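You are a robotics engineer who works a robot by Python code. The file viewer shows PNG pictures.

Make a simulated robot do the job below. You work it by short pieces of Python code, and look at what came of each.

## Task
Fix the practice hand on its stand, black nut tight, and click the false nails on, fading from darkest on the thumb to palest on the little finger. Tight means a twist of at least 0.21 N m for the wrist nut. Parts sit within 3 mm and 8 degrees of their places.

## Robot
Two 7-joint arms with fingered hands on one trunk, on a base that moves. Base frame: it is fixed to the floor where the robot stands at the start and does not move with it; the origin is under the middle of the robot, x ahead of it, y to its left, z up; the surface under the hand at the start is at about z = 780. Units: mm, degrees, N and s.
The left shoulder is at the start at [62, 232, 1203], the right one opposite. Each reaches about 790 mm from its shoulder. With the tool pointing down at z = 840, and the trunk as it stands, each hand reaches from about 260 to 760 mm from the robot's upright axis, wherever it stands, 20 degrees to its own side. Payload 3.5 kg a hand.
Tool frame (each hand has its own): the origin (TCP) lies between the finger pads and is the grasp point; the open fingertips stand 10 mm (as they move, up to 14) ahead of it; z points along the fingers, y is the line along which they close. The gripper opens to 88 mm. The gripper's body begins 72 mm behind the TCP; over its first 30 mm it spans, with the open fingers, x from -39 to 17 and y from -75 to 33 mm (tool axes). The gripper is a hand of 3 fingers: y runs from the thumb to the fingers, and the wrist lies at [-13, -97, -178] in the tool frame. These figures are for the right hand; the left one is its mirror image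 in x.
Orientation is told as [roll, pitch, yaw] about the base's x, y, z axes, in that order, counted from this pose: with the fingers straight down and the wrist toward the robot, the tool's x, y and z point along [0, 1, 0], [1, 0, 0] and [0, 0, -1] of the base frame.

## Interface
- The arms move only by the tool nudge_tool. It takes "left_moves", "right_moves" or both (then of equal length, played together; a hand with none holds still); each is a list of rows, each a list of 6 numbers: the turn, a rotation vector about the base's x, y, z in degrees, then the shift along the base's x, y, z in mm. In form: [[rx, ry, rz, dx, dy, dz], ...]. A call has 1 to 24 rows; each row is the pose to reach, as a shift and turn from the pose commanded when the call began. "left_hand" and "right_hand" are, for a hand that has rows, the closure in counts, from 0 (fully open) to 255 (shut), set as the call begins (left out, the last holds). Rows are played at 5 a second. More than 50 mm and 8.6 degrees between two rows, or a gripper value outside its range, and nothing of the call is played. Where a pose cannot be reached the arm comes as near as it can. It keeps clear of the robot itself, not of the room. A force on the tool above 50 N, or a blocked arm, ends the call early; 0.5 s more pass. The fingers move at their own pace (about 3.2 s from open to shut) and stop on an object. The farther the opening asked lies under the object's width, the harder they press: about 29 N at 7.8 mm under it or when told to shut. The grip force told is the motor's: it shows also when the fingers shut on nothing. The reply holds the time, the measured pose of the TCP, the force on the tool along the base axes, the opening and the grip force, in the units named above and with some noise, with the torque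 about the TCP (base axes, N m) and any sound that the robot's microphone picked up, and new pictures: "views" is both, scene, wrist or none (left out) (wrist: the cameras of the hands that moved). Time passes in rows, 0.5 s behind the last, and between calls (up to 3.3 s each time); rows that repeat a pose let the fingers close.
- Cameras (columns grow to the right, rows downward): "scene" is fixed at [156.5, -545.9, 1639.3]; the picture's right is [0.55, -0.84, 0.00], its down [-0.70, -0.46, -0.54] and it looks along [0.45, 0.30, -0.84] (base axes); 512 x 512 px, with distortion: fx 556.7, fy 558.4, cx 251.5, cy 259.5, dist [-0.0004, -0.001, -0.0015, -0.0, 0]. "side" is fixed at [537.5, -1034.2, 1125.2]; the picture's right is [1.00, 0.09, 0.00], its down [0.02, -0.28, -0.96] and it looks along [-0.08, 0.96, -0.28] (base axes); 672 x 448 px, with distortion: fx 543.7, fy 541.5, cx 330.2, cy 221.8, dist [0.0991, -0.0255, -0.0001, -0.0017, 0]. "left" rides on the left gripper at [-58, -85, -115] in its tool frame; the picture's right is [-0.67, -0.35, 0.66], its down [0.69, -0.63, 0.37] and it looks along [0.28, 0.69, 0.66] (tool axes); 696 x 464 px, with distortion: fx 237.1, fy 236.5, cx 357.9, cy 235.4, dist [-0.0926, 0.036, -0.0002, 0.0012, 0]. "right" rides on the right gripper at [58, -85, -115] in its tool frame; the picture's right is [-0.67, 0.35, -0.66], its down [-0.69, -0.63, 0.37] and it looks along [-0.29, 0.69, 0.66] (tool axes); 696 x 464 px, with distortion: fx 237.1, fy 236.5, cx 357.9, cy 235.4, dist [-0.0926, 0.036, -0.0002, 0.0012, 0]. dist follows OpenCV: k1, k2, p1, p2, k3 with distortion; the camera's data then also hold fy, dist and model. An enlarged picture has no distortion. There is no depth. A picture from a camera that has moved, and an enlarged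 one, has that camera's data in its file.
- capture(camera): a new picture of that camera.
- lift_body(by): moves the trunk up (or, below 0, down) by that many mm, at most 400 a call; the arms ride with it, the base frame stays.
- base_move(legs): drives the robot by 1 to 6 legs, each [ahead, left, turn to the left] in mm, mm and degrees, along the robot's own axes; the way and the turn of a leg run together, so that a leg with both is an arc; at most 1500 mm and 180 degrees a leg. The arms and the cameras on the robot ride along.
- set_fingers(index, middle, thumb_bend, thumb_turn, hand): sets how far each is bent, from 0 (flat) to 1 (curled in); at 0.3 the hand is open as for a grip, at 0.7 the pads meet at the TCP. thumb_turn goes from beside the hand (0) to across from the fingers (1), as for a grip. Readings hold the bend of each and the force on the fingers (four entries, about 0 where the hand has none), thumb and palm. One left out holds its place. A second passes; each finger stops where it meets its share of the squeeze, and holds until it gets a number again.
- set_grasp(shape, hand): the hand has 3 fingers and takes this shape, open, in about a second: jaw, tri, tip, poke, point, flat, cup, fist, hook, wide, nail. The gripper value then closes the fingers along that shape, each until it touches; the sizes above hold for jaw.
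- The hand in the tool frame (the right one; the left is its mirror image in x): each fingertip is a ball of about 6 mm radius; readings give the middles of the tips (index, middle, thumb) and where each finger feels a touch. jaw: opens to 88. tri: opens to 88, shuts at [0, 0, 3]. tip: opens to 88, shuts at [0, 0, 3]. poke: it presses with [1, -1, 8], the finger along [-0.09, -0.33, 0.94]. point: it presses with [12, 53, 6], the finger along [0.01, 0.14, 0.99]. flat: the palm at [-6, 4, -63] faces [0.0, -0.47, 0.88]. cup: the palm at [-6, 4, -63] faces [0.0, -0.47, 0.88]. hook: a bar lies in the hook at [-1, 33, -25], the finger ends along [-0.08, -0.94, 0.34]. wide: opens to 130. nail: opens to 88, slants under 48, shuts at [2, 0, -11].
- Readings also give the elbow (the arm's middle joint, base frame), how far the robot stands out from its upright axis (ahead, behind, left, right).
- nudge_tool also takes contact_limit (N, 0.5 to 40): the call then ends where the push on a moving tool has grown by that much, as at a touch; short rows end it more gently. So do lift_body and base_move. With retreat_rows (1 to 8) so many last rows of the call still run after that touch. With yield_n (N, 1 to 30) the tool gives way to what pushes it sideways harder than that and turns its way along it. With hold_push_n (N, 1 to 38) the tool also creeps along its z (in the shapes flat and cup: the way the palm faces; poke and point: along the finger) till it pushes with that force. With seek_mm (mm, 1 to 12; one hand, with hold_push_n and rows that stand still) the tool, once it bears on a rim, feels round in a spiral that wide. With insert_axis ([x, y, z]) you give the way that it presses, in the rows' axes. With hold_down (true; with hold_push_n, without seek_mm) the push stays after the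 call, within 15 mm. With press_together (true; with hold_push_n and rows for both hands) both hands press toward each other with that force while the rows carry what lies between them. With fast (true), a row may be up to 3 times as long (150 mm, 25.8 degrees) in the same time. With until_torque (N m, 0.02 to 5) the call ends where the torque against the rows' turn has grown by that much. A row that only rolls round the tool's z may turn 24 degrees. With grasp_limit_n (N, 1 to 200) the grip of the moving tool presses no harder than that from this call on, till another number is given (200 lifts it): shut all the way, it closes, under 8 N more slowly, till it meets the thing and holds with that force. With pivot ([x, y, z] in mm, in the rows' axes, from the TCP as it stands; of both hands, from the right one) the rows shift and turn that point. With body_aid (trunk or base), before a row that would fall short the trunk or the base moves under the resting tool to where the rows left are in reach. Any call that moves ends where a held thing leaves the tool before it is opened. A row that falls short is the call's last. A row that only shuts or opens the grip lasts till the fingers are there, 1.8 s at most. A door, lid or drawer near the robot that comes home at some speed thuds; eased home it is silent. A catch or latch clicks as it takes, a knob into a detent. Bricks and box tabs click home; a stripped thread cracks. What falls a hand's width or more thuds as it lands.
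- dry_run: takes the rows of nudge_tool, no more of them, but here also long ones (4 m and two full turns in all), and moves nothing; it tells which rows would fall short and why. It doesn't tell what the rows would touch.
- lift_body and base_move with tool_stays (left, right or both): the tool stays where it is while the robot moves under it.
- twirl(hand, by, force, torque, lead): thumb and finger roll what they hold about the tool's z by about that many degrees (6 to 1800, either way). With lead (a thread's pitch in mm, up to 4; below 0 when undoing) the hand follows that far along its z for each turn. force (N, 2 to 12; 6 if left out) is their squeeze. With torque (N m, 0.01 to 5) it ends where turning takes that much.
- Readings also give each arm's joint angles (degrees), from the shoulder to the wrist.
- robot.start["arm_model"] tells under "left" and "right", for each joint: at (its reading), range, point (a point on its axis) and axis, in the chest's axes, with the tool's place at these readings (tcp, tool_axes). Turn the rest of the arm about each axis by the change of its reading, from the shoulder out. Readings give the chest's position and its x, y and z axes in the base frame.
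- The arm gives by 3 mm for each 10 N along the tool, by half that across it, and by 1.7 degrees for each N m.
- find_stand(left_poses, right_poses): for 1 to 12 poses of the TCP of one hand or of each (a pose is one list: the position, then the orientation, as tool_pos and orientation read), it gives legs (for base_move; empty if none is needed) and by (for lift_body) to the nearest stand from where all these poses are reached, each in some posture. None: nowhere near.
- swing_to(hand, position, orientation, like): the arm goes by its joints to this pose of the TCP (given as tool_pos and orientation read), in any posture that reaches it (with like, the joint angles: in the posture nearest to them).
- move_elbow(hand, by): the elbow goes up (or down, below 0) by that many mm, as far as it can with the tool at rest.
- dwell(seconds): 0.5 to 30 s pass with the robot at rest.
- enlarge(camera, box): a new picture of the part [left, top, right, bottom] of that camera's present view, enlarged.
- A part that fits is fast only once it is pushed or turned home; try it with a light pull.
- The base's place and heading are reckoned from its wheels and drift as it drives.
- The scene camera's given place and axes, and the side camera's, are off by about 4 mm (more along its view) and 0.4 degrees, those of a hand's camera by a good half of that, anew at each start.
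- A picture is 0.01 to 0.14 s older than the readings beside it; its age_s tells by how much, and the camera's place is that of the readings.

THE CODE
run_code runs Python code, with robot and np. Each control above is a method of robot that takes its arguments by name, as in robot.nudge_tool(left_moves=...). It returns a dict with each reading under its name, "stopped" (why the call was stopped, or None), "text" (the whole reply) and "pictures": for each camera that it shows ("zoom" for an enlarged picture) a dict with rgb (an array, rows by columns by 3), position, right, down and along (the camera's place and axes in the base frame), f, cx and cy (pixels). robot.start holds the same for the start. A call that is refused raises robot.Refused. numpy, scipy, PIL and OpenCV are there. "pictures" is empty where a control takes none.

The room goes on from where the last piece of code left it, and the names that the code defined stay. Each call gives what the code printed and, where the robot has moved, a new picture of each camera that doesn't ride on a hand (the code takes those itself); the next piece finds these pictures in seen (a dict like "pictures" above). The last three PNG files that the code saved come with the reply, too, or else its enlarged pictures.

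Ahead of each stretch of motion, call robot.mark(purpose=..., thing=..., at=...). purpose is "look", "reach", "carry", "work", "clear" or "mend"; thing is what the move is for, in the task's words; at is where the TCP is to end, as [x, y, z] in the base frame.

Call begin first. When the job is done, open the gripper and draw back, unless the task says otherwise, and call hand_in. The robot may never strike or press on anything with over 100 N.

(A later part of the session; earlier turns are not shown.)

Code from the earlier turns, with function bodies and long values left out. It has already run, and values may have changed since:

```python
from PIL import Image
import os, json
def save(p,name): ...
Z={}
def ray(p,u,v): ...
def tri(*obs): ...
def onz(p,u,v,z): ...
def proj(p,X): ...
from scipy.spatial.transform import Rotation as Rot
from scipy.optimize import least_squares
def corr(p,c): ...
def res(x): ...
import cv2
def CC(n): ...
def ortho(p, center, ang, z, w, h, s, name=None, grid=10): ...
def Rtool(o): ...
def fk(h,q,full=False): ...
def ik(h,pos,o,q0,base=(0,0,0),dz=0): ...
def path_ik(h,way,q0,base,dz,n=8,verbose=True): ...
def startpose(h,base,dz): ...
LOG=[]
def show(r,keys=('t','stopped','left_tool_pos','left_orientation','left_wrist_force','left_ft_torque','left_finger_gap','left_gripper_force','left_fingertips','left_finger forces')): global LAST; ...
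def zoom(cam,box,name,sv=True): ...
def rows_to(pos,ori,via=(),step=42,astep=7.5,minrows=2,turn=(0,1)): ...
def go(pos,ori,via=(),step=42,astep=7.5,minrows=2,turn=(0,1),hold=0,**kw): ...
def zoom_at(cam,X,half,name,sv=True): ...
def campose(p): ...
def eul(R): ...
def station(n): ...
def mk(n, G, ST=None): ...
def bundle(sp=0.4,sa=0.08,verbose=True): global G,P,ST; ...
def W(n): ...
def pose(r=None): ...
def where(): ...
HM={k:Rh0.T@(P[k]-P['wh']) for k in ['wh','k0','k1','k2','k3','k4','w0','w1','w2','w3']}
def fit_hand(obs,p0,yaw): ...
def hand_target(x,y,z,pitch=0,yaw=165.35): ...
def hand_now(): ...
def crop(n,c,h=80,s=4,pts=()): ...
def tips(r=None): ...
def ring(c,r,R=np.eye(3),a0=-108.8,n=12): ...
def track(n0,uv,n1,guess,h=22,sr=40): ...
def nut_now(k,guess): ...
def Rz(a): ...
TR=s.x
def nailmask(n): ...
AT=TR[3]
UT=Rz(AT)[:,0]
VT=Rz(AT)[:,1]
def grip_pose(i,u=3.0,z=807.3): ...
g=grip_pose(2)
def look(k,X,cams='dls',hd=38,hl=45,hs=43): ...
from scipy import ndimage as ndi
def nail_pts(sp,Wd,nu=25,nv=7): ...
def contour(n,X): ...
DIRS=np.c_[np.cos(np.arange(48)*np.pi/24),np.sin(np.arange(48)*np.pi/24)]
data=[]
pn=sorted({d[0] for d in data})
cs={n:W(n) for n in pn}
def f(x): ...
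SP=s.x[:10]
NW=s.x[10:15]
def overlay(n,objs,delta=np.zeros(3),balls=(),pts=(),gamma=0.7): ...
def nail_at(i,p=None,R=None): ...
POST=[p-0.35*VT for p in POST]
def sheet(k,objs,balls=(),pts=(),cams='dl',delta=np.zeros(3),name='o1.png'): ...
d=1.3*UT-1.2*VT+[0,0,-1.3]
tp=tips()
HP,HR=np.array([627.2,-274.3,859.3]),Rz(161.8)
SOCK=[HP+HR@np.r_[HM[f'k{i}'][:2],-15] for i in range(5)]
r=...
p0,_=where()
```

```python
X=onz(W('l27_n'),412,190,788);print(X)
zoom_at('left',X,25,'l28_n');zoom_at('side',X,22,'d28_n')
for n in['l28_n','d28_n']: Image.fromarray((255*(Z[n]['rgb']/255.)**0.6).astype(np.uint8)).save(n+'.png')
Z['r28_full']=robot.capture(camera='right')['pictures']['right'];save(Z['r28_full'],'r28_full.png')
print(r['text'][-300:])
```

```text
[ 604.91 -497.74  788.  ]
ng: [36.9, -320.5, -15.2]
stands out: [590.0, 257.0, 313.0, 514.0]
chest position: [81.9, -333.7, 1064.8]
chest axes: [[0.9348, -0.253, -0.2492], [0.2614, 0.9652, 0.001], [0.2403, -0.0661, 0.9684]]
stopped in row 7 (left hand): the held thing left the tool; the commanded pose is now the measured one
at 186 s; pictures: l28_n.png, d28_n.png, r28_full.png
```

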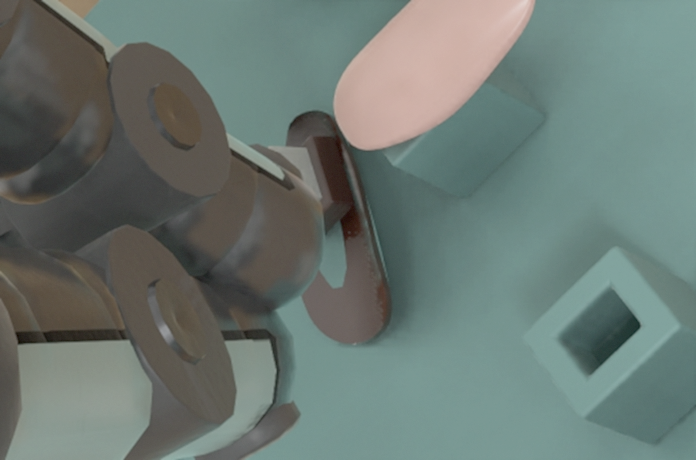

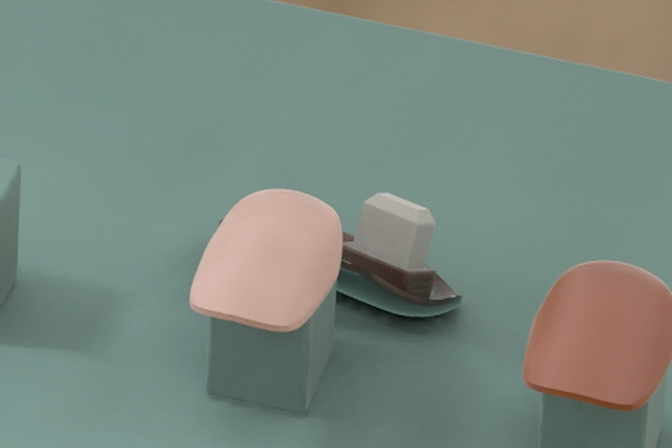

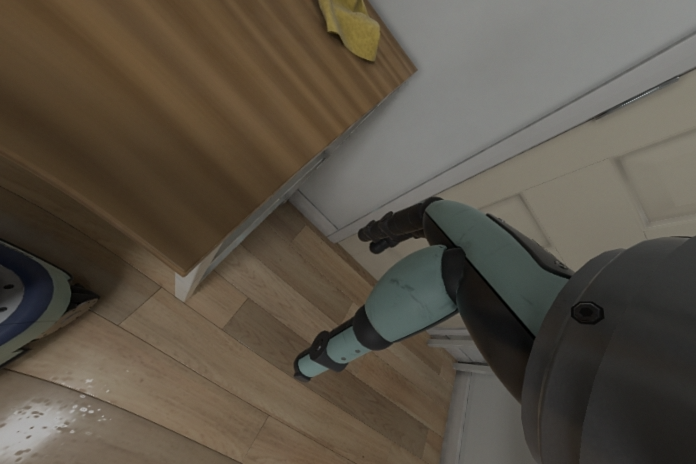

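```python
Image.fromarray(np.hstack([crop('d28_n',(390,255),90,4),crop('l28_n',(330,225),120,3)])).save('o1.png')
zoom_at('side',POST[2]+[0,0,10],22,'d29_n');zoom_at('scene',POST[2]+[0,0,10],25,'s29_n')
Image.fromarray(np.hstack([crop('d29_n',(336,224),110,3),crop('s29_n',(256,256),110,3),crop('l28_n',(600,340),110,3)])).save('o2.png')
Z['r28_n']=zoom('right',[0,0,200,133],'r28_n',sv=False);print(proj(Z['r28_full'],X))
os.remove('d29_n.png');os.remove('s29_n.png')
```

```text
[[ 126.7  -202.75]]
at 188 s; pictures: o1.png, o2.png
```

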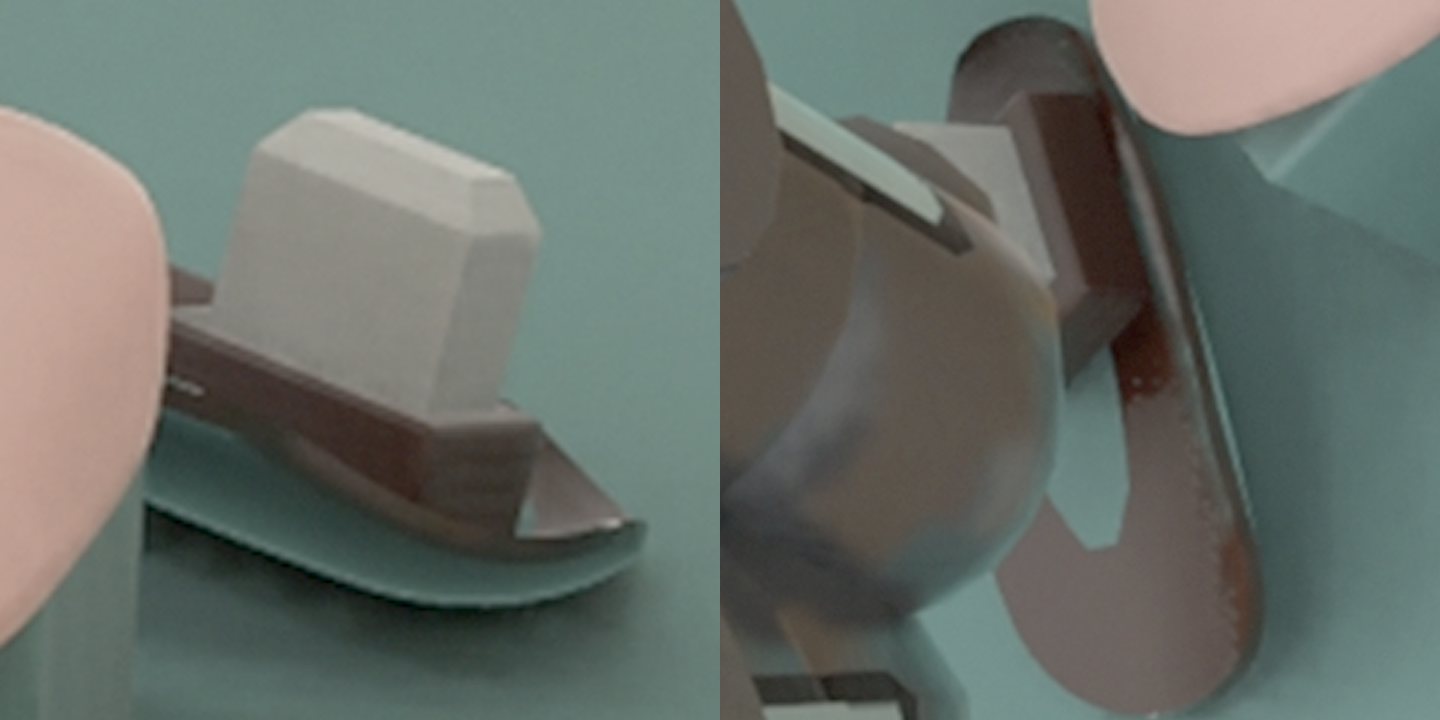

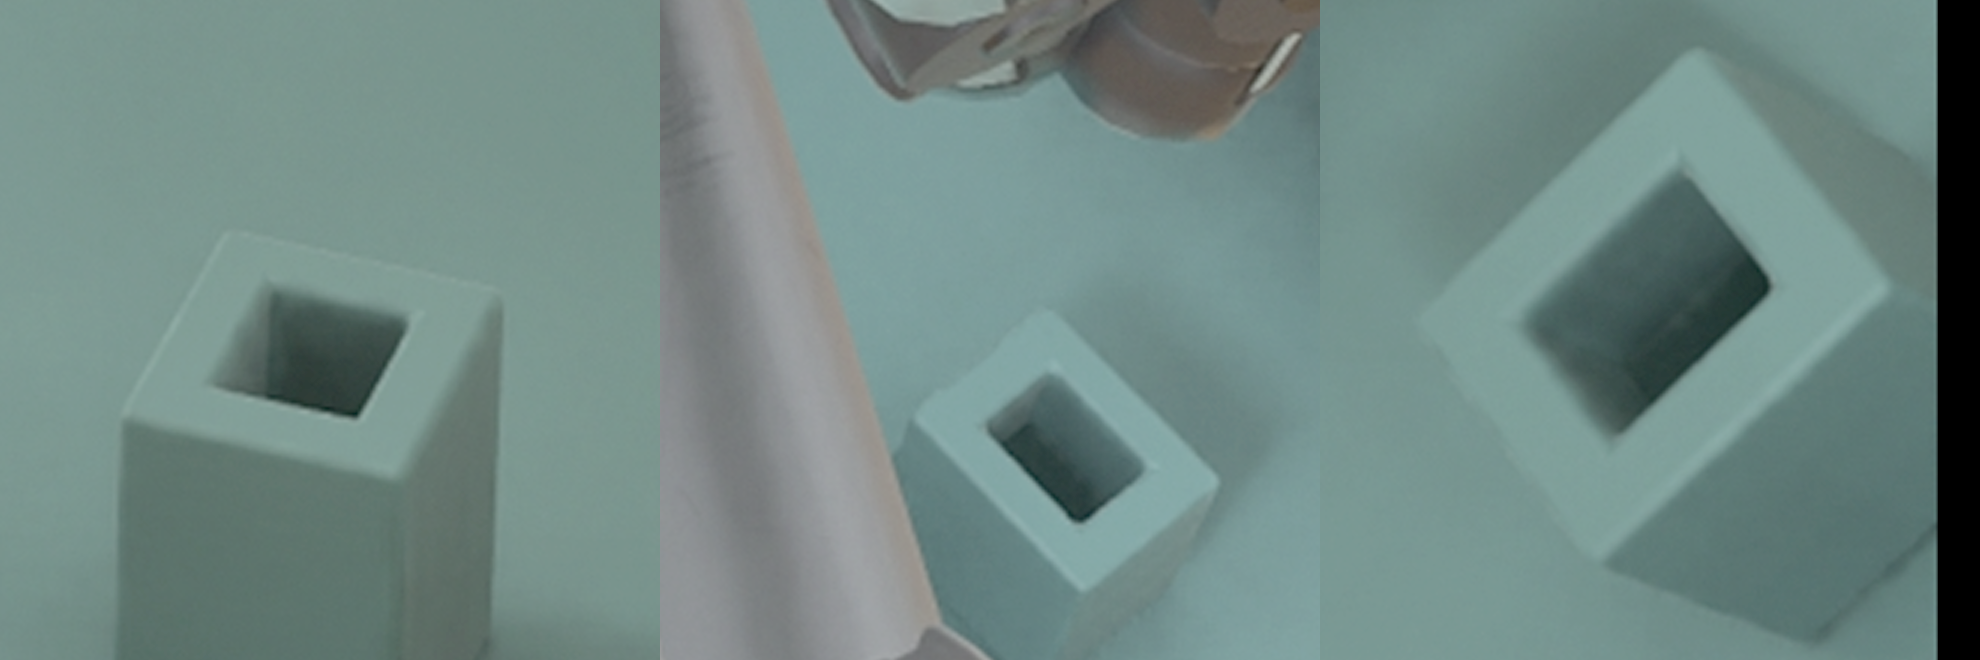

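```python
def cpx(c,h,s,x,y): return c[0]-h+x/s,c[1]-h+y/s
# the empty post gives the tray's new place and the hand camera's present offset
po=[('d29_n',-1,-1,*cpx((336,224),110,3,229,232)),('d29_n',-1,1,*cpx((336,224),110,3,502,290)),('d29_n',1,1,*cpx((336,224),110,3,400,478)),('d29_n',1,-1,*cpx((336,224),110,3,121,415)),
('s29_n',-1,-1,*cpx((256,256),110,3,254,416)),('s29_n',-1,1,*cpx((256,256),110,3,386,306)),('s29_n',1,1,*cpx((256,256),110,3,560,481)),('s29_n',1,-1,*cpx((256,256),110,3,424,590)),
('l28_n',-1,1,*cpx((600,340),110,3,98,320)),('l28_n',1,1,*cpx((600,340),110,3,378,44)),('l28_n',1,-1,*cpx((600,340),110,3,572,290)),('l28_n',-1,-1,*cpx((600,340),110,3,280,566))]
def f(x):
    return np.concatenate([proj(W(n),x[:3]+Rz(x[3])@[su*x[4],sv*x[5],0]-(x[6:9] if n[0]=='l' else 0))[0]-[u,v] for n,su,sv,u,v in po]+[x[6:9]])
s=least_squares(f,[565,-504,798,-108,6.4,5,0,0,0]);print(s.x,np.sqrt(np.mean(s.fun**2)));PT=s.x.copy();D28=PT[6:9]
D=lambda x,y:('d28_n',*cpx((390,255),90,4,x,y));Lh=lambda x,y:('l28_n',*cpx((330,225),120,3,x-720,y))
def feats(a,b,h,c,cz,A,B,t):
    return [([a-c,-(b-c),-h],D(305,111)),([a-c,b-c,-h],D(354,108)),([-(a-c),b-c,-h],D(514,173)),([-(a-c),-(b-c),-h],D(470,183)),
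    ([a,-b,-h+cz],D(253,148)),([-a,-b,-h+cz],D(468,235)),([-a,b,-h+cz],D(541,234)),([a,-b,0],D(213,305)),([-a,-b,0],D(428,414)),([-a,b,0],D(497,400)),
    ([-A,-B,0],D(428,430)),([-A,B,0],D(540,422)),
    ([-a,-b,0],Lh(1008,128)),([a,-b,0],Lh(1054,275)),([-a,-b,-h+cz],Lh(895,122)),([-A,-B,0],Lh(1028,93)),([A,-B,0],Lh(1087,288)),([-A,-B,t],Lh(1095,95)),([A,-B,t],Lh(1145,290))]
def f(x):
    R=Rot.from_euler('xyz',x[3:6],degrees=True).as_matrix()
    return np.concatenate([proj(W(n),x[:3]+R@np.array(p)-(D28 if n[0]=='l' else 0))[0]-[u,v] for p,(n,u,v) in feats(*x[6:])])
s=least_squares(f,[606,-500,790,180,0,130,3.2,1.8,6,1,1,4,2.5,3],loss='soft_l1');print(s.x,np.sqrt(np.mean(s.fun**2)));print(s.fun.reshape(-1,2).T)
BN=s.x.copy();BR=Rot.from_euler('xyz',BN[3:6],degrees=True).as_matrix()
zt=PT[2]-POST[2][2]
shell=BN[:3]+(nail_pts(SP,NW[2])-[0,0,zt])@BR.T;print(zt,shell.min(0),shell.max(0))
sheet(28,[shell],pts=[BN[:3]+BR@np.array(p) for p,_ in feats(*BN[6:])],delta=D28)
```

```text
[ 564.25 -504.8   798.61 -108.12    6.33    5.06   -0.48    0.12   -0.27] 0.6050109675819354
[ 610.19 -500.12  789.38  203.55    0.26  143.16    3.24    2.07    6.05    0.76    1.25    4.1     3.45    3.01] 1.2763028115175752
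[[ 0.27 -0.65  0.19 -0.07  0.74  0.45 -0.01 -0.77 -1.14 -0.52  0.01  1.75  1.24 -0.1   2.38 -1.15 -2.91 -0.85  0.75]
 [-0.05  0.1   0.81 -1.03 -0.29  0.31 -0.56  4.5  -0.09  2.05 -0.6  -0.89  0.53  2.55 -0.61 -0.78 -1.09  0.57 -0.05]]
13.386097918166456 [ 592.8  -508.73  783.87] [ 617.81 -486.94  791.59]
at 188 s; pictures: o1.png
```

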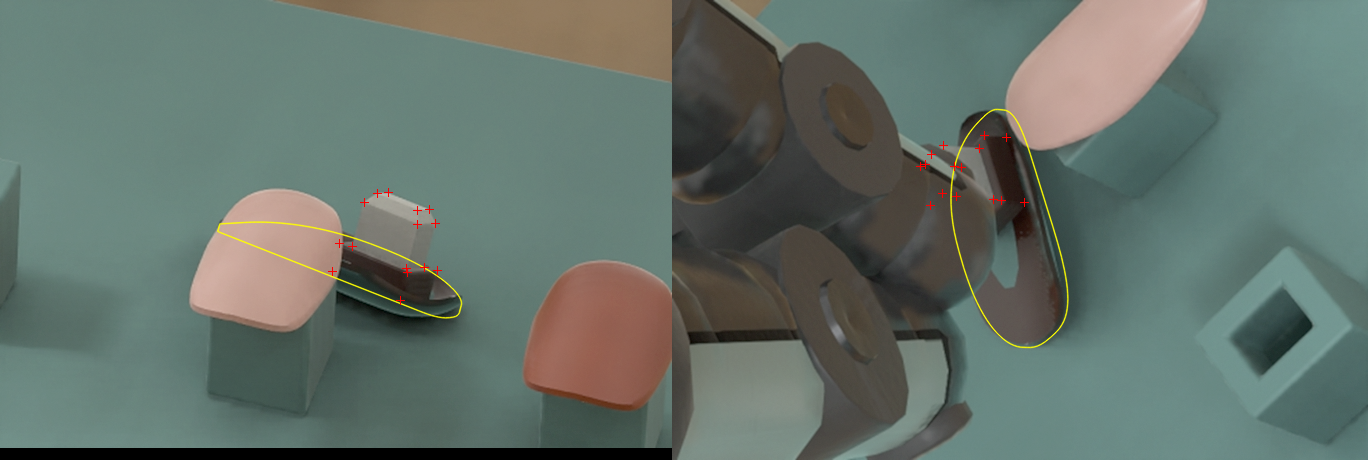

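```python
zoom_at('left',X,25,'l30_n',sv=False);zoom_at('side',X,22,'d30_n',sv=False)
Image.fromarray(np.hstack([crop('d30_n',(345,255),135,3),crop('l30_n',(330,225),135,3)])).save('o1.png')
zoom_at('side',POST[1]+[0,0,14],16,'d30_w',sv=False);zoom_at('left',POST[1]+[0,0,14],25,'l30_w',sv=False)
Image.fromarray(np.hstack([crop('d30_w',(336,224),200,2),crop('l30_w',(348,230),200,2)])).save('o2.png')
Image.fromarray(np.hstack([crop('d26_n',(336,270),130,3),crop('l26_n',(360,230),130,3)])).save('o3.png')
```

```text
at 191 s; pictures: o1.png, o2.png, o3.png
```

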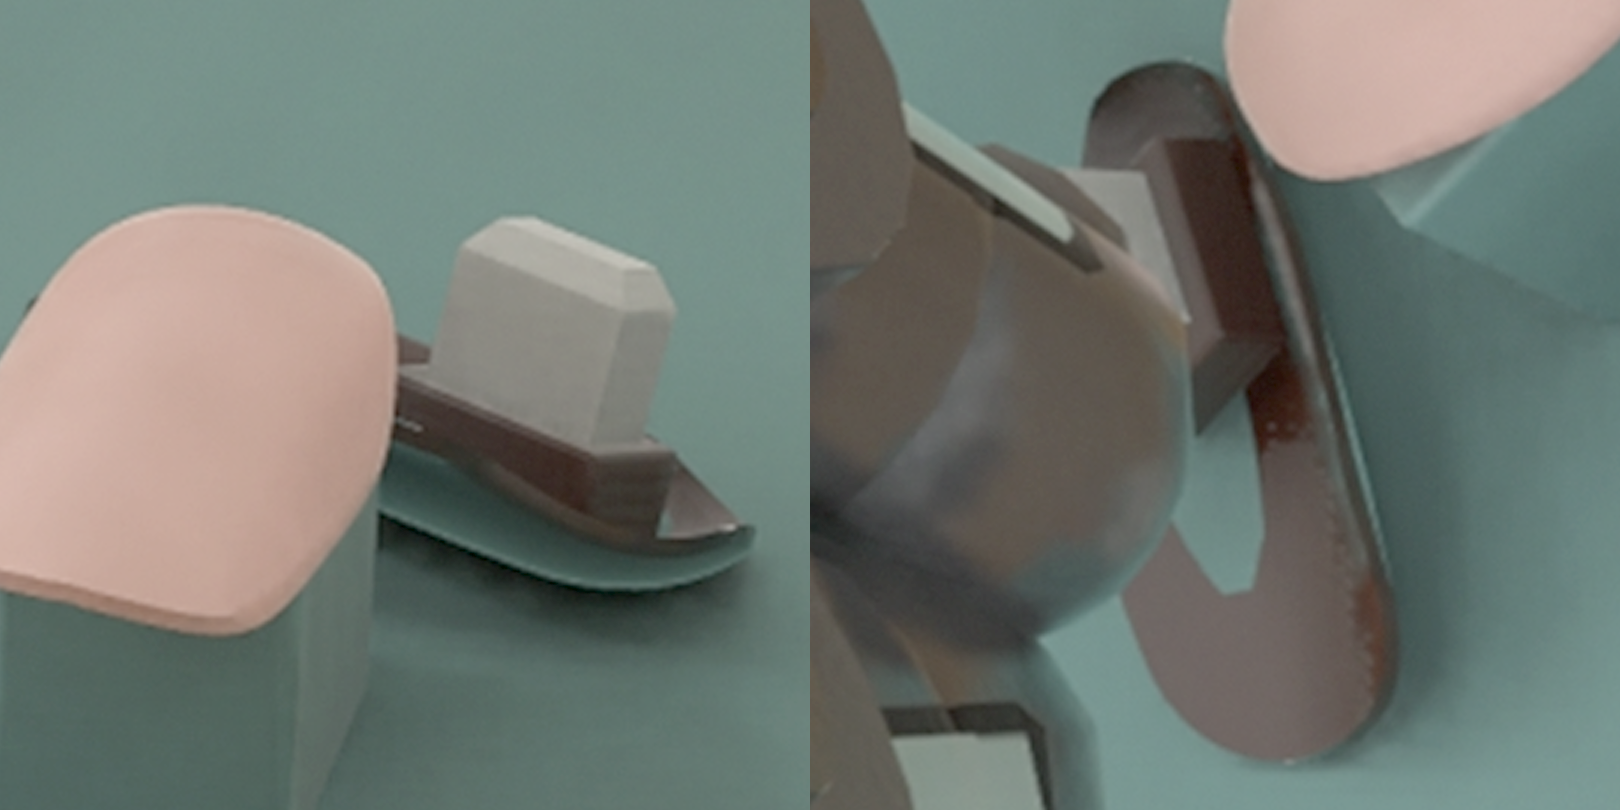

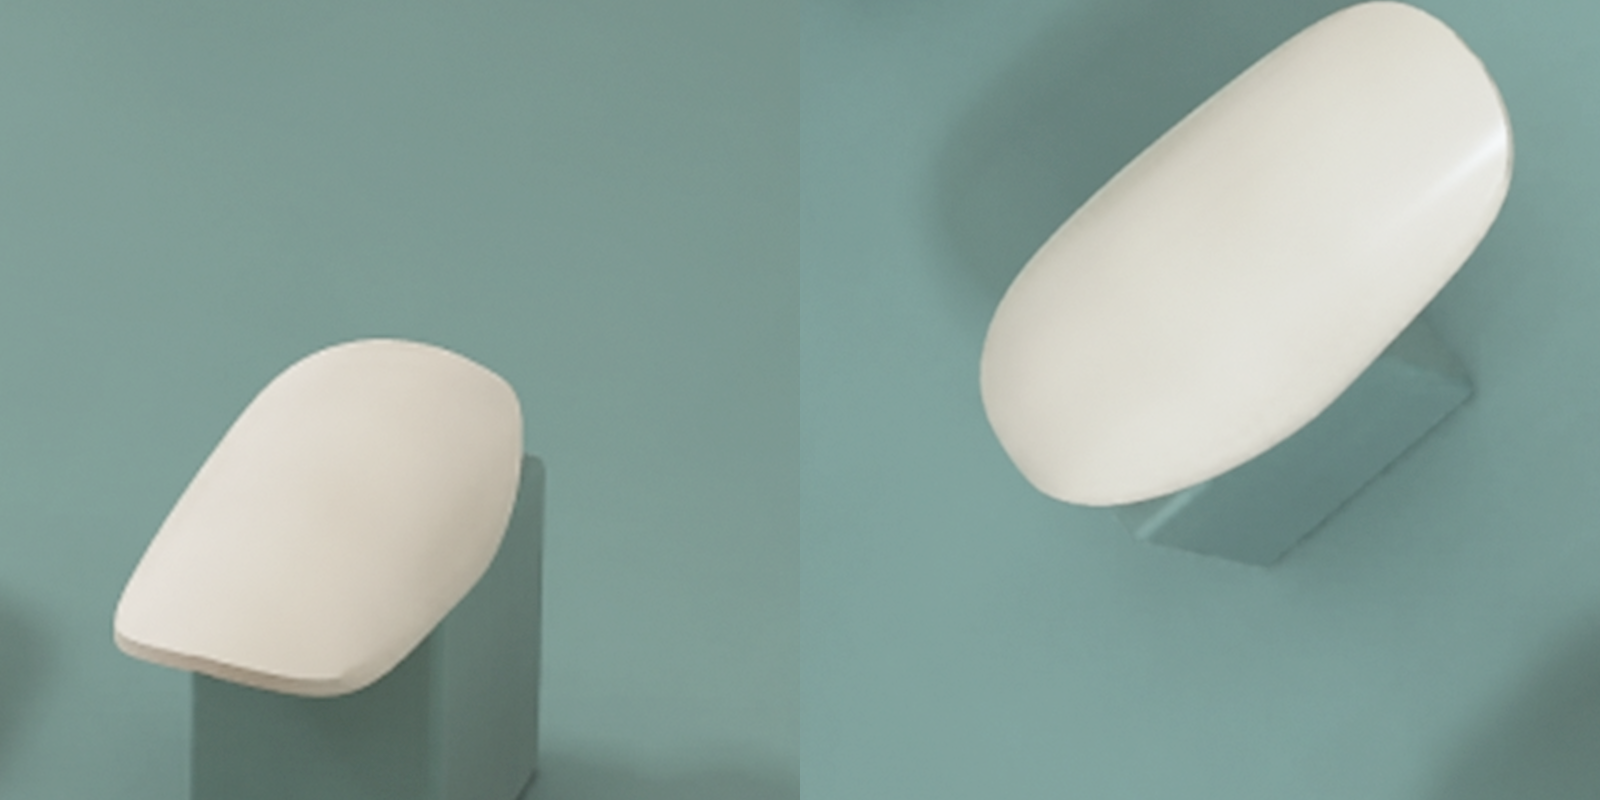

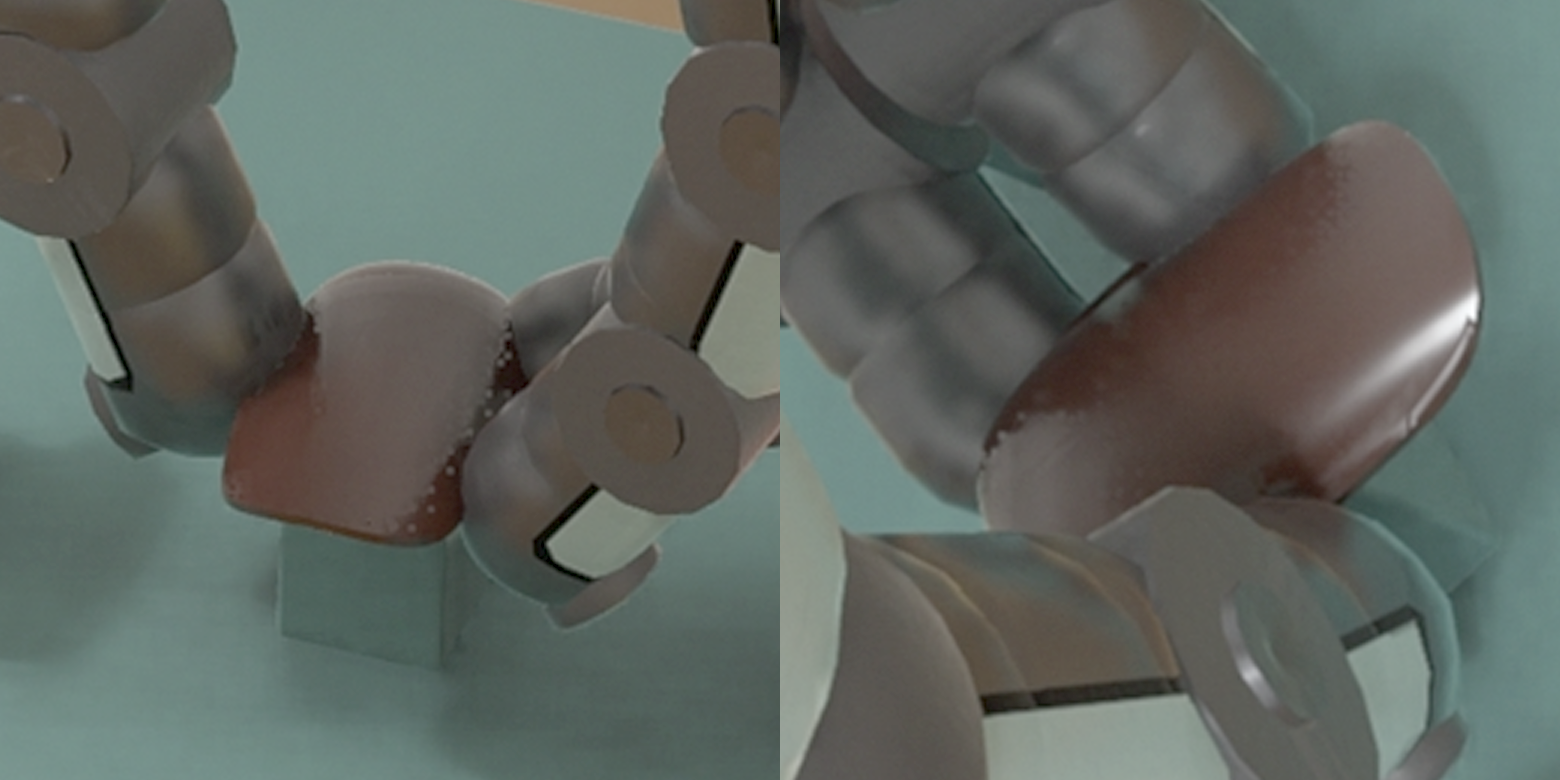

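```python
# nail frame from here on: origin on the seat plane above the peg
ZS=PT[2]-POST[2][2]
def f(x):
    sp=np.r_[x[:7],0,x[7],0.8];Wd=x[8:13];off=x[13:].reshape(-1,2);r=[]
    L=[POST[i]+nail_pts(sp,Wd[i])@Rz(AT).T for i in range(5)]
    for n,i,h in data:
        r.append(((proj(cs[n],L[i]-(TR[7:10] if n.startswith('l9') else 0))+off[pn.index(n)])@DIRS.T).max(0)-h)
    return np.r_[np.concatenate(r),off.ravel()*2]
s=least_squares(f,np.r_[-8.5,18.4,4,2.4,3,17.5,0,2.3,NW,np.zeros(2*len(pn))],loss='soft_l1');print(s.x,np.sqrt(np.mean(s.fun**2)))
SP=np.r_[s.x[:7],0,s.x[7],0.8];SP[5]-=ZS;NW=s.x[8:13]
AT=-108.3;UT=Rz(AT)[:,0];VT=Rz(AT)[:,1];YT=AT+90
POST=[PT[:3]+VT*34.05*(i-2) for i in range(5)]
g=POST[4]+UT*3.4+[0,0,1.8+5.7]
robot.mark(purpose='reach',thing='red false nail',at=g.round(1).tolist())
r=robot.set_grasp(shape='tip',hand='left');LAST=r
r=go(g+[0,0,12],[0,-1,YT],via=[g+[-15,7,35]],minrows=9,hold=2,left_hand=190,grasp_limit_n=4);where()
look(31,POST[4]+UT*4,'dl');tp=tips();print((tp-POST[4])@Rz(AT));sheet(31,[nail_at(i) for i in (3,4)],tp[[0,2]])
```

```text
[-8.42 18.46  4.57  2.5   2.76 17.3   0.03  1.74 14.4  12.25 16.31 13.45 13.97 -0.13  1.59  0.19  1.44 -1.04 -0.68 -2.71 -1.84 -1.51 -2.2   0.78 -0.45 -0.43
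  0.02] 0.8904103313736074
t: 194.2
left_tool_pos: [627.5, -529.5, 819.0]
left_orientation: [-0.2, -1.0, -18.3]
left_wrist_force: [0.3, -0.2, 0.5]
left_mean force: [-0.16, -0.51, -0.25]
left_ft_torque: [0.0, 0.01, -0.01]
left_finger_gap: 22.9
left_gripper_force: 0.0
left_shape: tip
left_bend: [0.59, 0.93, 0.6, 1.0]
left_finger forces: [0.1, 0.0, 0.0, 0.0, 0.1, 0.0]
left_fingertips: [[0.3, 16.9, 3.6], [7.3, -3.3, -39.0], [0.4, -18.1, 2.9]]
left_joint angles: [110.7, 25.1, -100.2, 77.4, 80.6, -68.3, 107.1]
left_elbow: [484.7, -219.1, 1103.5]
left joints allow a turn about the tool's z of: [100.0, -60.0]
trunk travel left (down, up): [-147.0, 307.0]
robot x, y, heading: [36.9, -320.5, -15.2]
cam-pose [ 627.14 -528.93  817.91] [ -0.06  -1.12 -18.41]
[[  2.5   16.2   13.53]
 [ -4.58  -4.82  55.72]
 [  2.34 -18.81  13.55]]
at 194 s; pictures: scene, side, d31_n.png, l31_n.png, o1.png
```

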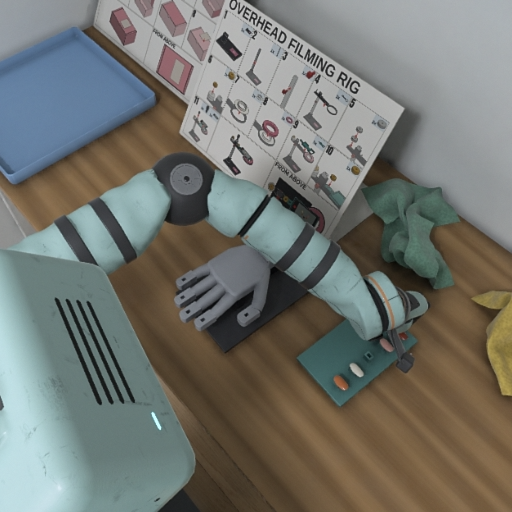

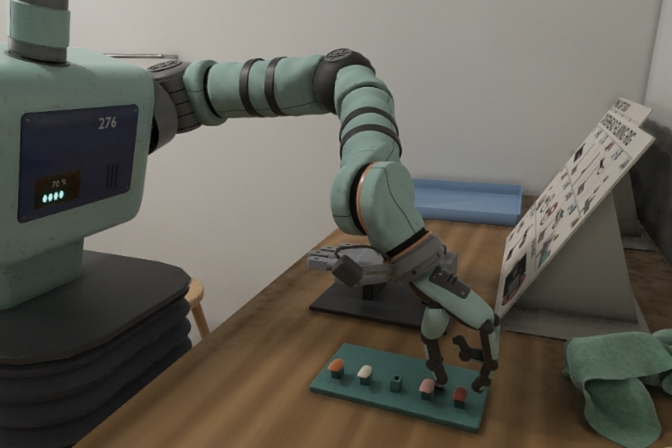

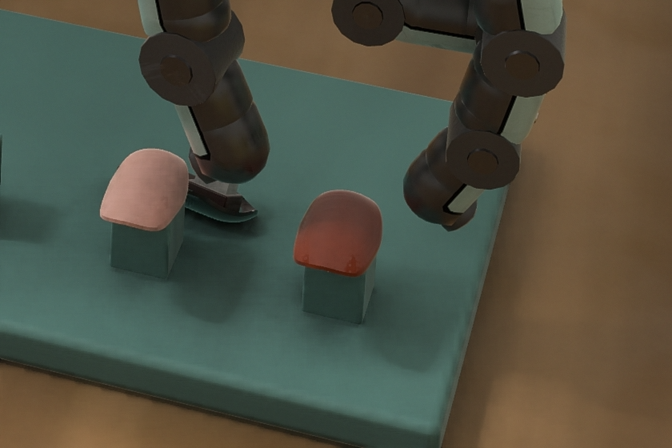

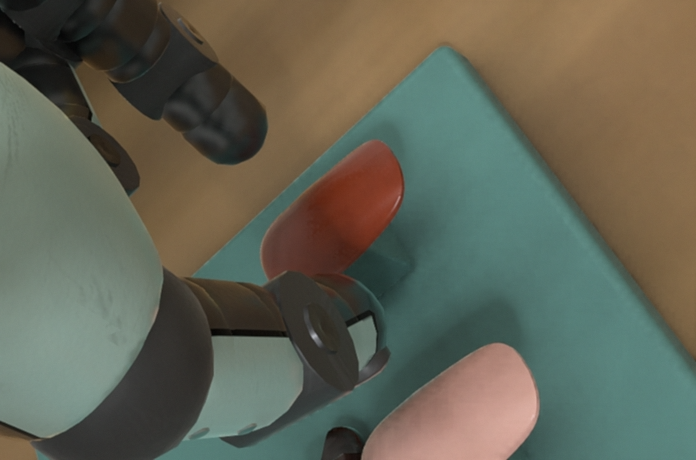

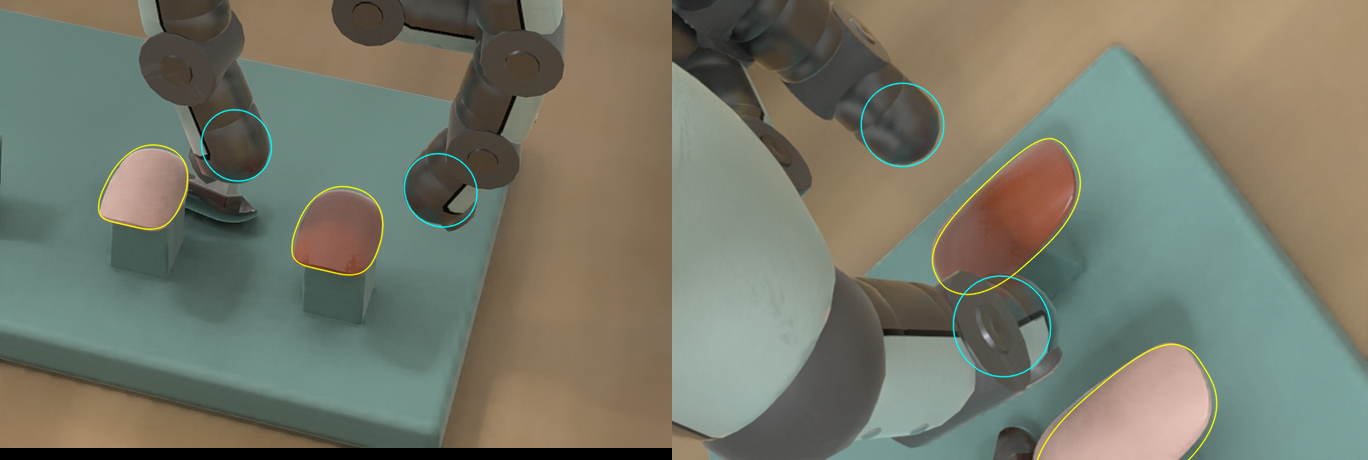

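```python
def hullpts(q,m=90):
    h=cv2.convexHull(q.astype(np.float32))[:,0].astype(float);h=np.r_[h,h[:1]]
    s=np.r_[0,np.cumsum(np.linalg.norm(np.diff(h,axis=0),axis=1))];t=np.linspace(0,s[-1],m,endpoint=False)
    p=np.c_[np.interp(t,s,h[:,0]),np.interp(t,s,h[:,1])];d=np.roll(p,-1,0)-np.roll(p,1,0);nr=np.c_[d[:,1],-d[:,0]];nr/=np.linalg.norm(nr,axis=1)[:,None]
    if ((p-p.mean(0))*nr).sum()<0: nr=-nr
    return p,nr
def samp(im,q): return np.stack([ndi.map_coordinates(im[...,c],[q[...,1],q[...,0]],order=1,mode='nearest') for c in range(3)],-1)
def isnail(i,c):
    R,G_,B=c[...,0],c[...,1],c[...,2]
    if i==4: return (R>1.45*G_)&(G_<1.5*B)&(R>45)
    if i==0: return (R>1.45*G_)&(R>70)
    if i==3: return (R>1.15*G_)&(G_<1.25*B)&(R>85)
    if i==1: return (R>0.99*G_)&(G_<1.25*B)&(G_>1.05*B)&(R>95)
    if i==2: return (R>1.15*G_)&(G_<1.25*B)&(R<110)
def edges(n,X,sr,test=None,m=90,delta=0,off=0):
    im=cv2.GaussianBlur(Z[n]['rgb'].astype(np.float32),(0,0),0.8)
    p,nr=hullpts(proj(W(n),X-delta)+off,m);t=np.arange(-sr,sr+.01,.25)
    Q=p[:,None]+t[None,:,None]*nr[:,None];N=nr[:,None]
    g=np.linalg.norm(samp(im,Q+N*.8)-samp(im,Q-N*.8),axis=-1)
    ci,co=samp(im,Q-N*3),samp(im,Q+N*3)
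    pk=(g>=np.roll(g,1,1))&(g>=np.roll(g,-1,1));pk[:,[0,-1]]=False
    sc=g*pk*(test(ci,co) if test else 1)
    k=sc.argmax(1);a=np.arange(m);q=Q[a,k];H,Wd=im.shape[:2]
    ok=(sc[a,k]>5)&(q[:,0]>4)&(q[:,0]<Wd-5)&(q[:,1]>4)&(q[:,1]<H-5)
    return q[ok],nr[ok]
def off2d(n,X,test,arc=None,srs=(12,5,3),rad=False):
    o=np.zeros(2);pr=proj(W(n),X)
    for sr in srs:
        q,nr=edges(n,X,sr,test,off=o)
        if arc is not None:
            a=np.degrees(np.arctan2(nr[:,1],nr[:,0]));k=(a-arc[0])%360<arc[1]-arc[0];q,nr=q[k],nr[k]
        d=(q*nr).sum(1)-(pr@nr.T).max(0)
        s=least_squares(lambda x:np.r_[nr@x-d,0.03*x],o,loss='cauchy',f_scale=max(1,sr/5));o=s.x
    return o,q,float(np.median(np.abs(s.fun)))
def ballring(n,b,r=6):
    c=W(n);a=np.linspace(0,2*np.pi,90);v=b-c['position'];v/=np.linalg.norm(v);e1=np.cross(v,[0,0,1]);e1/=np.linalg.norm(e1);e2=np.cross(v,e1)
    return b+r*(np.outer(np.cos(a),e1)+np.outer(np.sin(a),e2))
nt=lambda i:(lambda ci,co:isnail(i,ci)&~isnail(i,co))
# refit the shell with true edges, a free 2D shift per outline
POST_old=[TR[:3]+Rz(TR[3])@[0,(i-2)*TR[4],ZS] for i in range(5)]
E=[]
for n,ids in [('s_nails',range(5)),('d_nut',[0,1,2]),('d_nails2',[2,3,4]),('l9_nailsA',[0,1]),('l9_nailsB',[2,3]),('l_tray',[2,3]),('r_tray',[0,1,2]),('l25_n',[2]),('l27_n',[3]),('l30_w',[1]),('l31_n',[4]),('d31_n',[3,4])]:
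    for i in ids:
        p=(POST if n in('l27_n','l30_w','l31_n','d31_n') else POST_old)[i]
        o,_,_=off2d(n,nail_at(i,p),nt(i));q,nr=edges(n,nail_at(i,p),6,nt(i),off=o);E.append((n,i,p,q,nr,W(n)))
def f(x,ret=False):
    sp=np.r_[x[:7],0,x[7:9]];r=[];O=[]
    for n,i,p,q,nr,c in E:
        d=(q*nr).sum(1)-(proj(c,p+nail_pts(sp,x[9+i])@Rz(AT).T)@nr.T).max(0)
        o=np.linalg.solve(nr.T@nr+6*np.eye(2),nr.T@d);r+=[d-nr@o,o*6**.5];O.append((n,i,len(q),o.round(1)))
    return O if ret else np.concatenate(r)
s=least_squares(f,np.r_[SP[:7],SP[8:],NW],loss='soft_l1');print(s.x,np.sqrt(np.mean(s.fun**2)));print(f(s.x,True))
SP=np.r_[s.x[:7],0,s.x[7:9]];NW=s.x[9:]
ARC={('d',0):(95,215),('d',2):(-15,110),('l',0):(-35,125),('l',2):(-75,15)}
def pinch_vs_nail(k,i,Xn=None,org=None,Rn=None,arcs=ARC):
    Xn=nail_at(i) if Xn is None else Xn;org=POST[i] if org is None else org;Rn=Rz(AT) if Rn is None else Rn
    tp=tips();obs={0:[],2:[]};ims=[]
    for c in 'dl':
        n=f'{c}{k}_n';on,q,e=off2d(n,Xn,nt(i));im=overlay(n,[]);msg=f'{n} nail {on} n={len(q)} e={e:.1f}'
        cv2.polylines(im,[cv2.convexHull(((proj(W(n),Xn)+on)*16).astype(np.int32))],True,(255,255,0),1,cv2.LINE_AA,4)
        for j in(0,2):
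            B=ballring(n,tp[j]);ob,q,e=off2d(n,B,None,arcs[c,j],srs=(9,4,3));msg+=f' | tip{j} {ob} n={len(q)} e={e:.1f}'
            cv2.polylines(im,[((proj(W(n),B)+ob)*16).astype(np.int32)],True,(0,255,255),1,cv2.LINE_AA,4)
            obs[j].append((W(n),*(proj(W(n),tp[j])[0]+ob-on)))
        print(msg);ims.append(im[:448])
    out=[]
    for j in(0,2):
        X,e=tri(*obs[j]);out.append((X-org)@Rn);print('tip',j,'u,v,w',out[-1],e)
    Image.fromarray(np.hstack(ims)).save('o1.png')
    return np.array(out)
B=pinch_vs_nail(31,4)
```

```text
[-7.94 18.67  3.7   2.39  2.88  3.84  0.02  1.83  0.36 14.33 12.3  15.74 13.5  13.65] 1.4168684256859496
[('s_nails', 0, 87, array([-1.6, -0.8])), ('s_nails', 1, 57, array([-1.2, -0.3])), ('s_nails', 2, 86, array([-2.3,  0.4])), ('s_nails', 3, 88, array([-2.2,  0. ])), ('s_nails', 4, 87, array([-2.3,  0.4])), ('d_nut', 0, 75, array([-0.2,  1.1])), ('d_nut', 1, 90, array([-1.6, -0.5])), ('d_nut', 2, 62, array([-1.7,  1.9])), ('d_nails2', 2, 61, array([-1.2,  1.4])), ('d_nails2', 3, 90, array([-1.7,  0. ])), ('d_nails2', 4, 78, array([-2.1,  0.4])), ('l9_nailsA', 0, 78, array([ 0.8, -0.8])), ('l9_nailsA', 1, 90, array([-0.4, -1.7])), ('l9_nailsB', 2, 43, array([ 2.2, -1. ])), ('l9_nailsB', 3, 90, array([-0.9, -2.3])), ('l_tray', 2, 87, array([-0.1,  2.4])), ('l_tray', 3, 88, array([-0.6,  0.9])), ('r_tray', 0, 85, array([-0.2, -1. ])), ('r_tray', 1, 84, array([ 0.2, -1.1])), ('r_tray', 2, 79, array([-1.4,  0.1])), ('l25_n', 2, 49, array([-2.6, -1.2])), ('l27_n', 3, 89, array([-3.1, -1.9])), ('l30_w', 1, 78, array([-4.2, -7. ])), ('l31_n', 4, 41, array([-2.6,  1.8])), ('d31_n', 3, 90, array([1.6, 1.3])), ('d31_n', 4, 43, array([ 0.7, -0. ]))]
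d31_n nail [0.46 1.87] n=36 e=0.3 | tip0 [-1.05 -2.04] n=31 e=0.3 | tip2 [-2.79  2.29] n=30 e=0.3
l31_n nail [-3.52  3.22] n=43 e=0.4 | tip0 [-4.01 -1.48] n=40 e=0.5 | tip2 [-1.63 -6.83] n=20 e=1.0
tip 0 u,v,w [ 3.28 15.93 14.69] [0.1, 0.1]
tip 2 u,v,w [  3.96 -18.92  14.69] [0.3, 0.3]
at 194 s; pictures: o1.png
```

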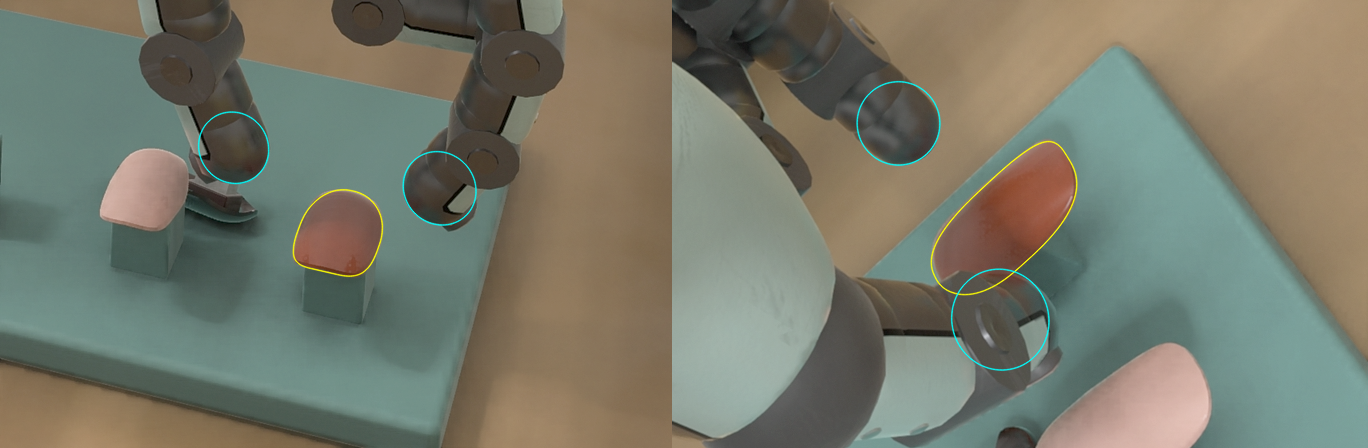

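```python
def shift(d,rv=(0,0,0),n=None,lat_first=True,**kw):
    d=np.array(d,float);rv=np.array(rv,float);L=np.linalg.norm(d)
    n=n or (1 if L<3 else 2 if L<7 else 4 if L<20 else 5)
    t=np.arange(1,n+1)/n;e=0.4*t+0.6*(3*t*t-2*t**3);h=np.minimum(1,t*2) if lat_first else e
    r=robot.nudge_tool(left_moves=np.c_[h[:,None]*rv,h*d[0],h*d[1],e*d[2]].round(3).tolist(),**kw);brief(r);return r
def brief(r):
    global LAST
    LAST=r;LOG.append(r)
    skip=('right_','chest','stands','trunk','robot x','left_elbow','left joints','left_shape','left_bend')
    print(' | '.join(l.replace('left_','') for l in r['text'].split('\n') if not l.startswith(skip)))
def look(k,X,cams='dls',hd=38,hl=45,hs=43,sv=False):
    for c in cams:
        zoom_at({'d':'side','l':'left','s':'scene'}[c],X,{'d':hd,'l':hl,'s':hs}[c],f'{c}{k}_n',sv=sv)
r=shift(Rz(AT)@[-0.5,1.5,-12.3]);where()
look(32,POST[4]+UT*4,'dl');B=pinch_vs_nail(32,4)
```

```text
t: 195.4 | tool_pos: [629.0, -530.1, 807.1] | orientation: [-0.2, -1.1, -18.4] | wrist_force: [-0.2, -0.7, 0.1] | ft_torque: [-0.02, 0.01, 0.02] | finger_gap: 22.9 | gripper_force: 0.1 | finger forces: [0.0, 0.0, 0.0, 0.0, 0.0, 0.0] | fingertips: [[0.3, 16.9, 3.6], [7.3, -3.3, -39.0], [0.4, -18.1, 2.9]] | joint angles: [109.3, 24.2, -100.5, 76.1, 79.1, -67.4, 107.1]
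cam-pose [ 628.66 -531.21  806.75] [ -0.07  -1.21 -18.52]
d32_n nail [ 4.25 -5.95] n=13 e=0.2 | tip0 [-1.88 -2.21] n=32 e=0.4 | tip2 [-3.08  1.87] n=30 e=0.3
l32_n nail [ 0.42 -9.6 ] n=38 e=0.5 | tip0 [-3.94 -1.54] n=40 e=0.5 | tip2 [-1.57 -6.24] n=21 e=1.1
tip 0 u,v,w [ 3.22 17.7   1.59] [0.7, 0.7]
tip 2 u,v,w [  3.8  -17.18   1.39] [1.0, 1.0]
at 195 s; pictures: scene, side, o1.png
```

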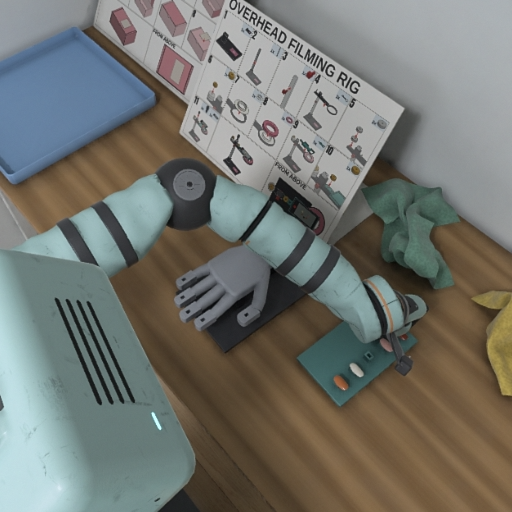

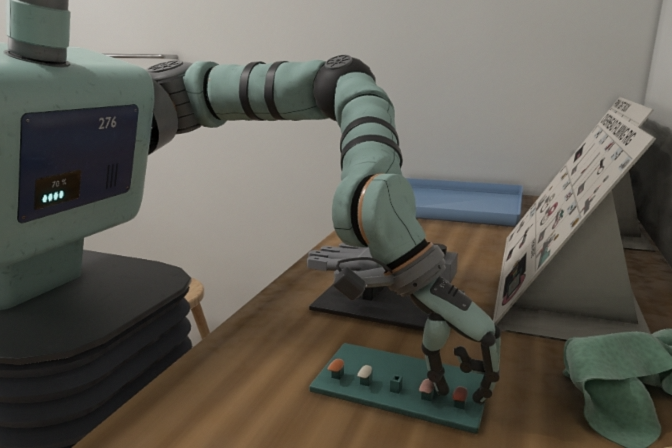

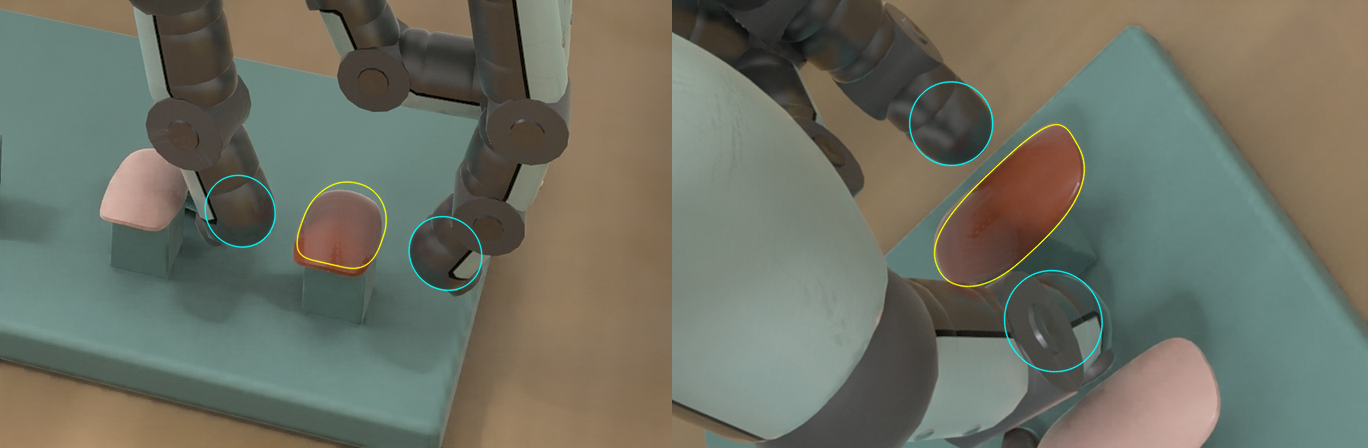

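```python
green=lambda c:(c[...,0]<0.85*c[...,1])
def nt(i): return lambda ci,co:(isnail(i,ci)&~isnail(i,co)&(co[...,0]<1.15*co[...,1]))|((ci[...,0]>0.97*ci[...,1])&green(co))
Image.fromarray(np.hstack([crop('l32_n',(385,320),80,4),crop('d32_n',(240,210),80,4)])).save('o2.png')
B=pinch_vs_nail(32,4)
```

```text
d32_n nail [0.65 1.56] n=87 e=0.5 | tip0 [-1.88 -2.21] n=32 e=0.4 | tip2 [-3.08  1.87] n=30 e=0.3
l32_n nail [  0.18 -10.3 ] n=67 e=0.7 | tip0 [-3.94 -1.54] n=40 e=0.5 | tip2 [-1.57 -6.24] n=21 e=1.1
tip 0 u,v,w [ 2.97 17.83  2.29] [0.0, 0.0]
tip 2 u,v,w [  3.68 -17.12   2.29] [0.3, 0.3]
at 195 s; pictures: o2.png, o1.png
```

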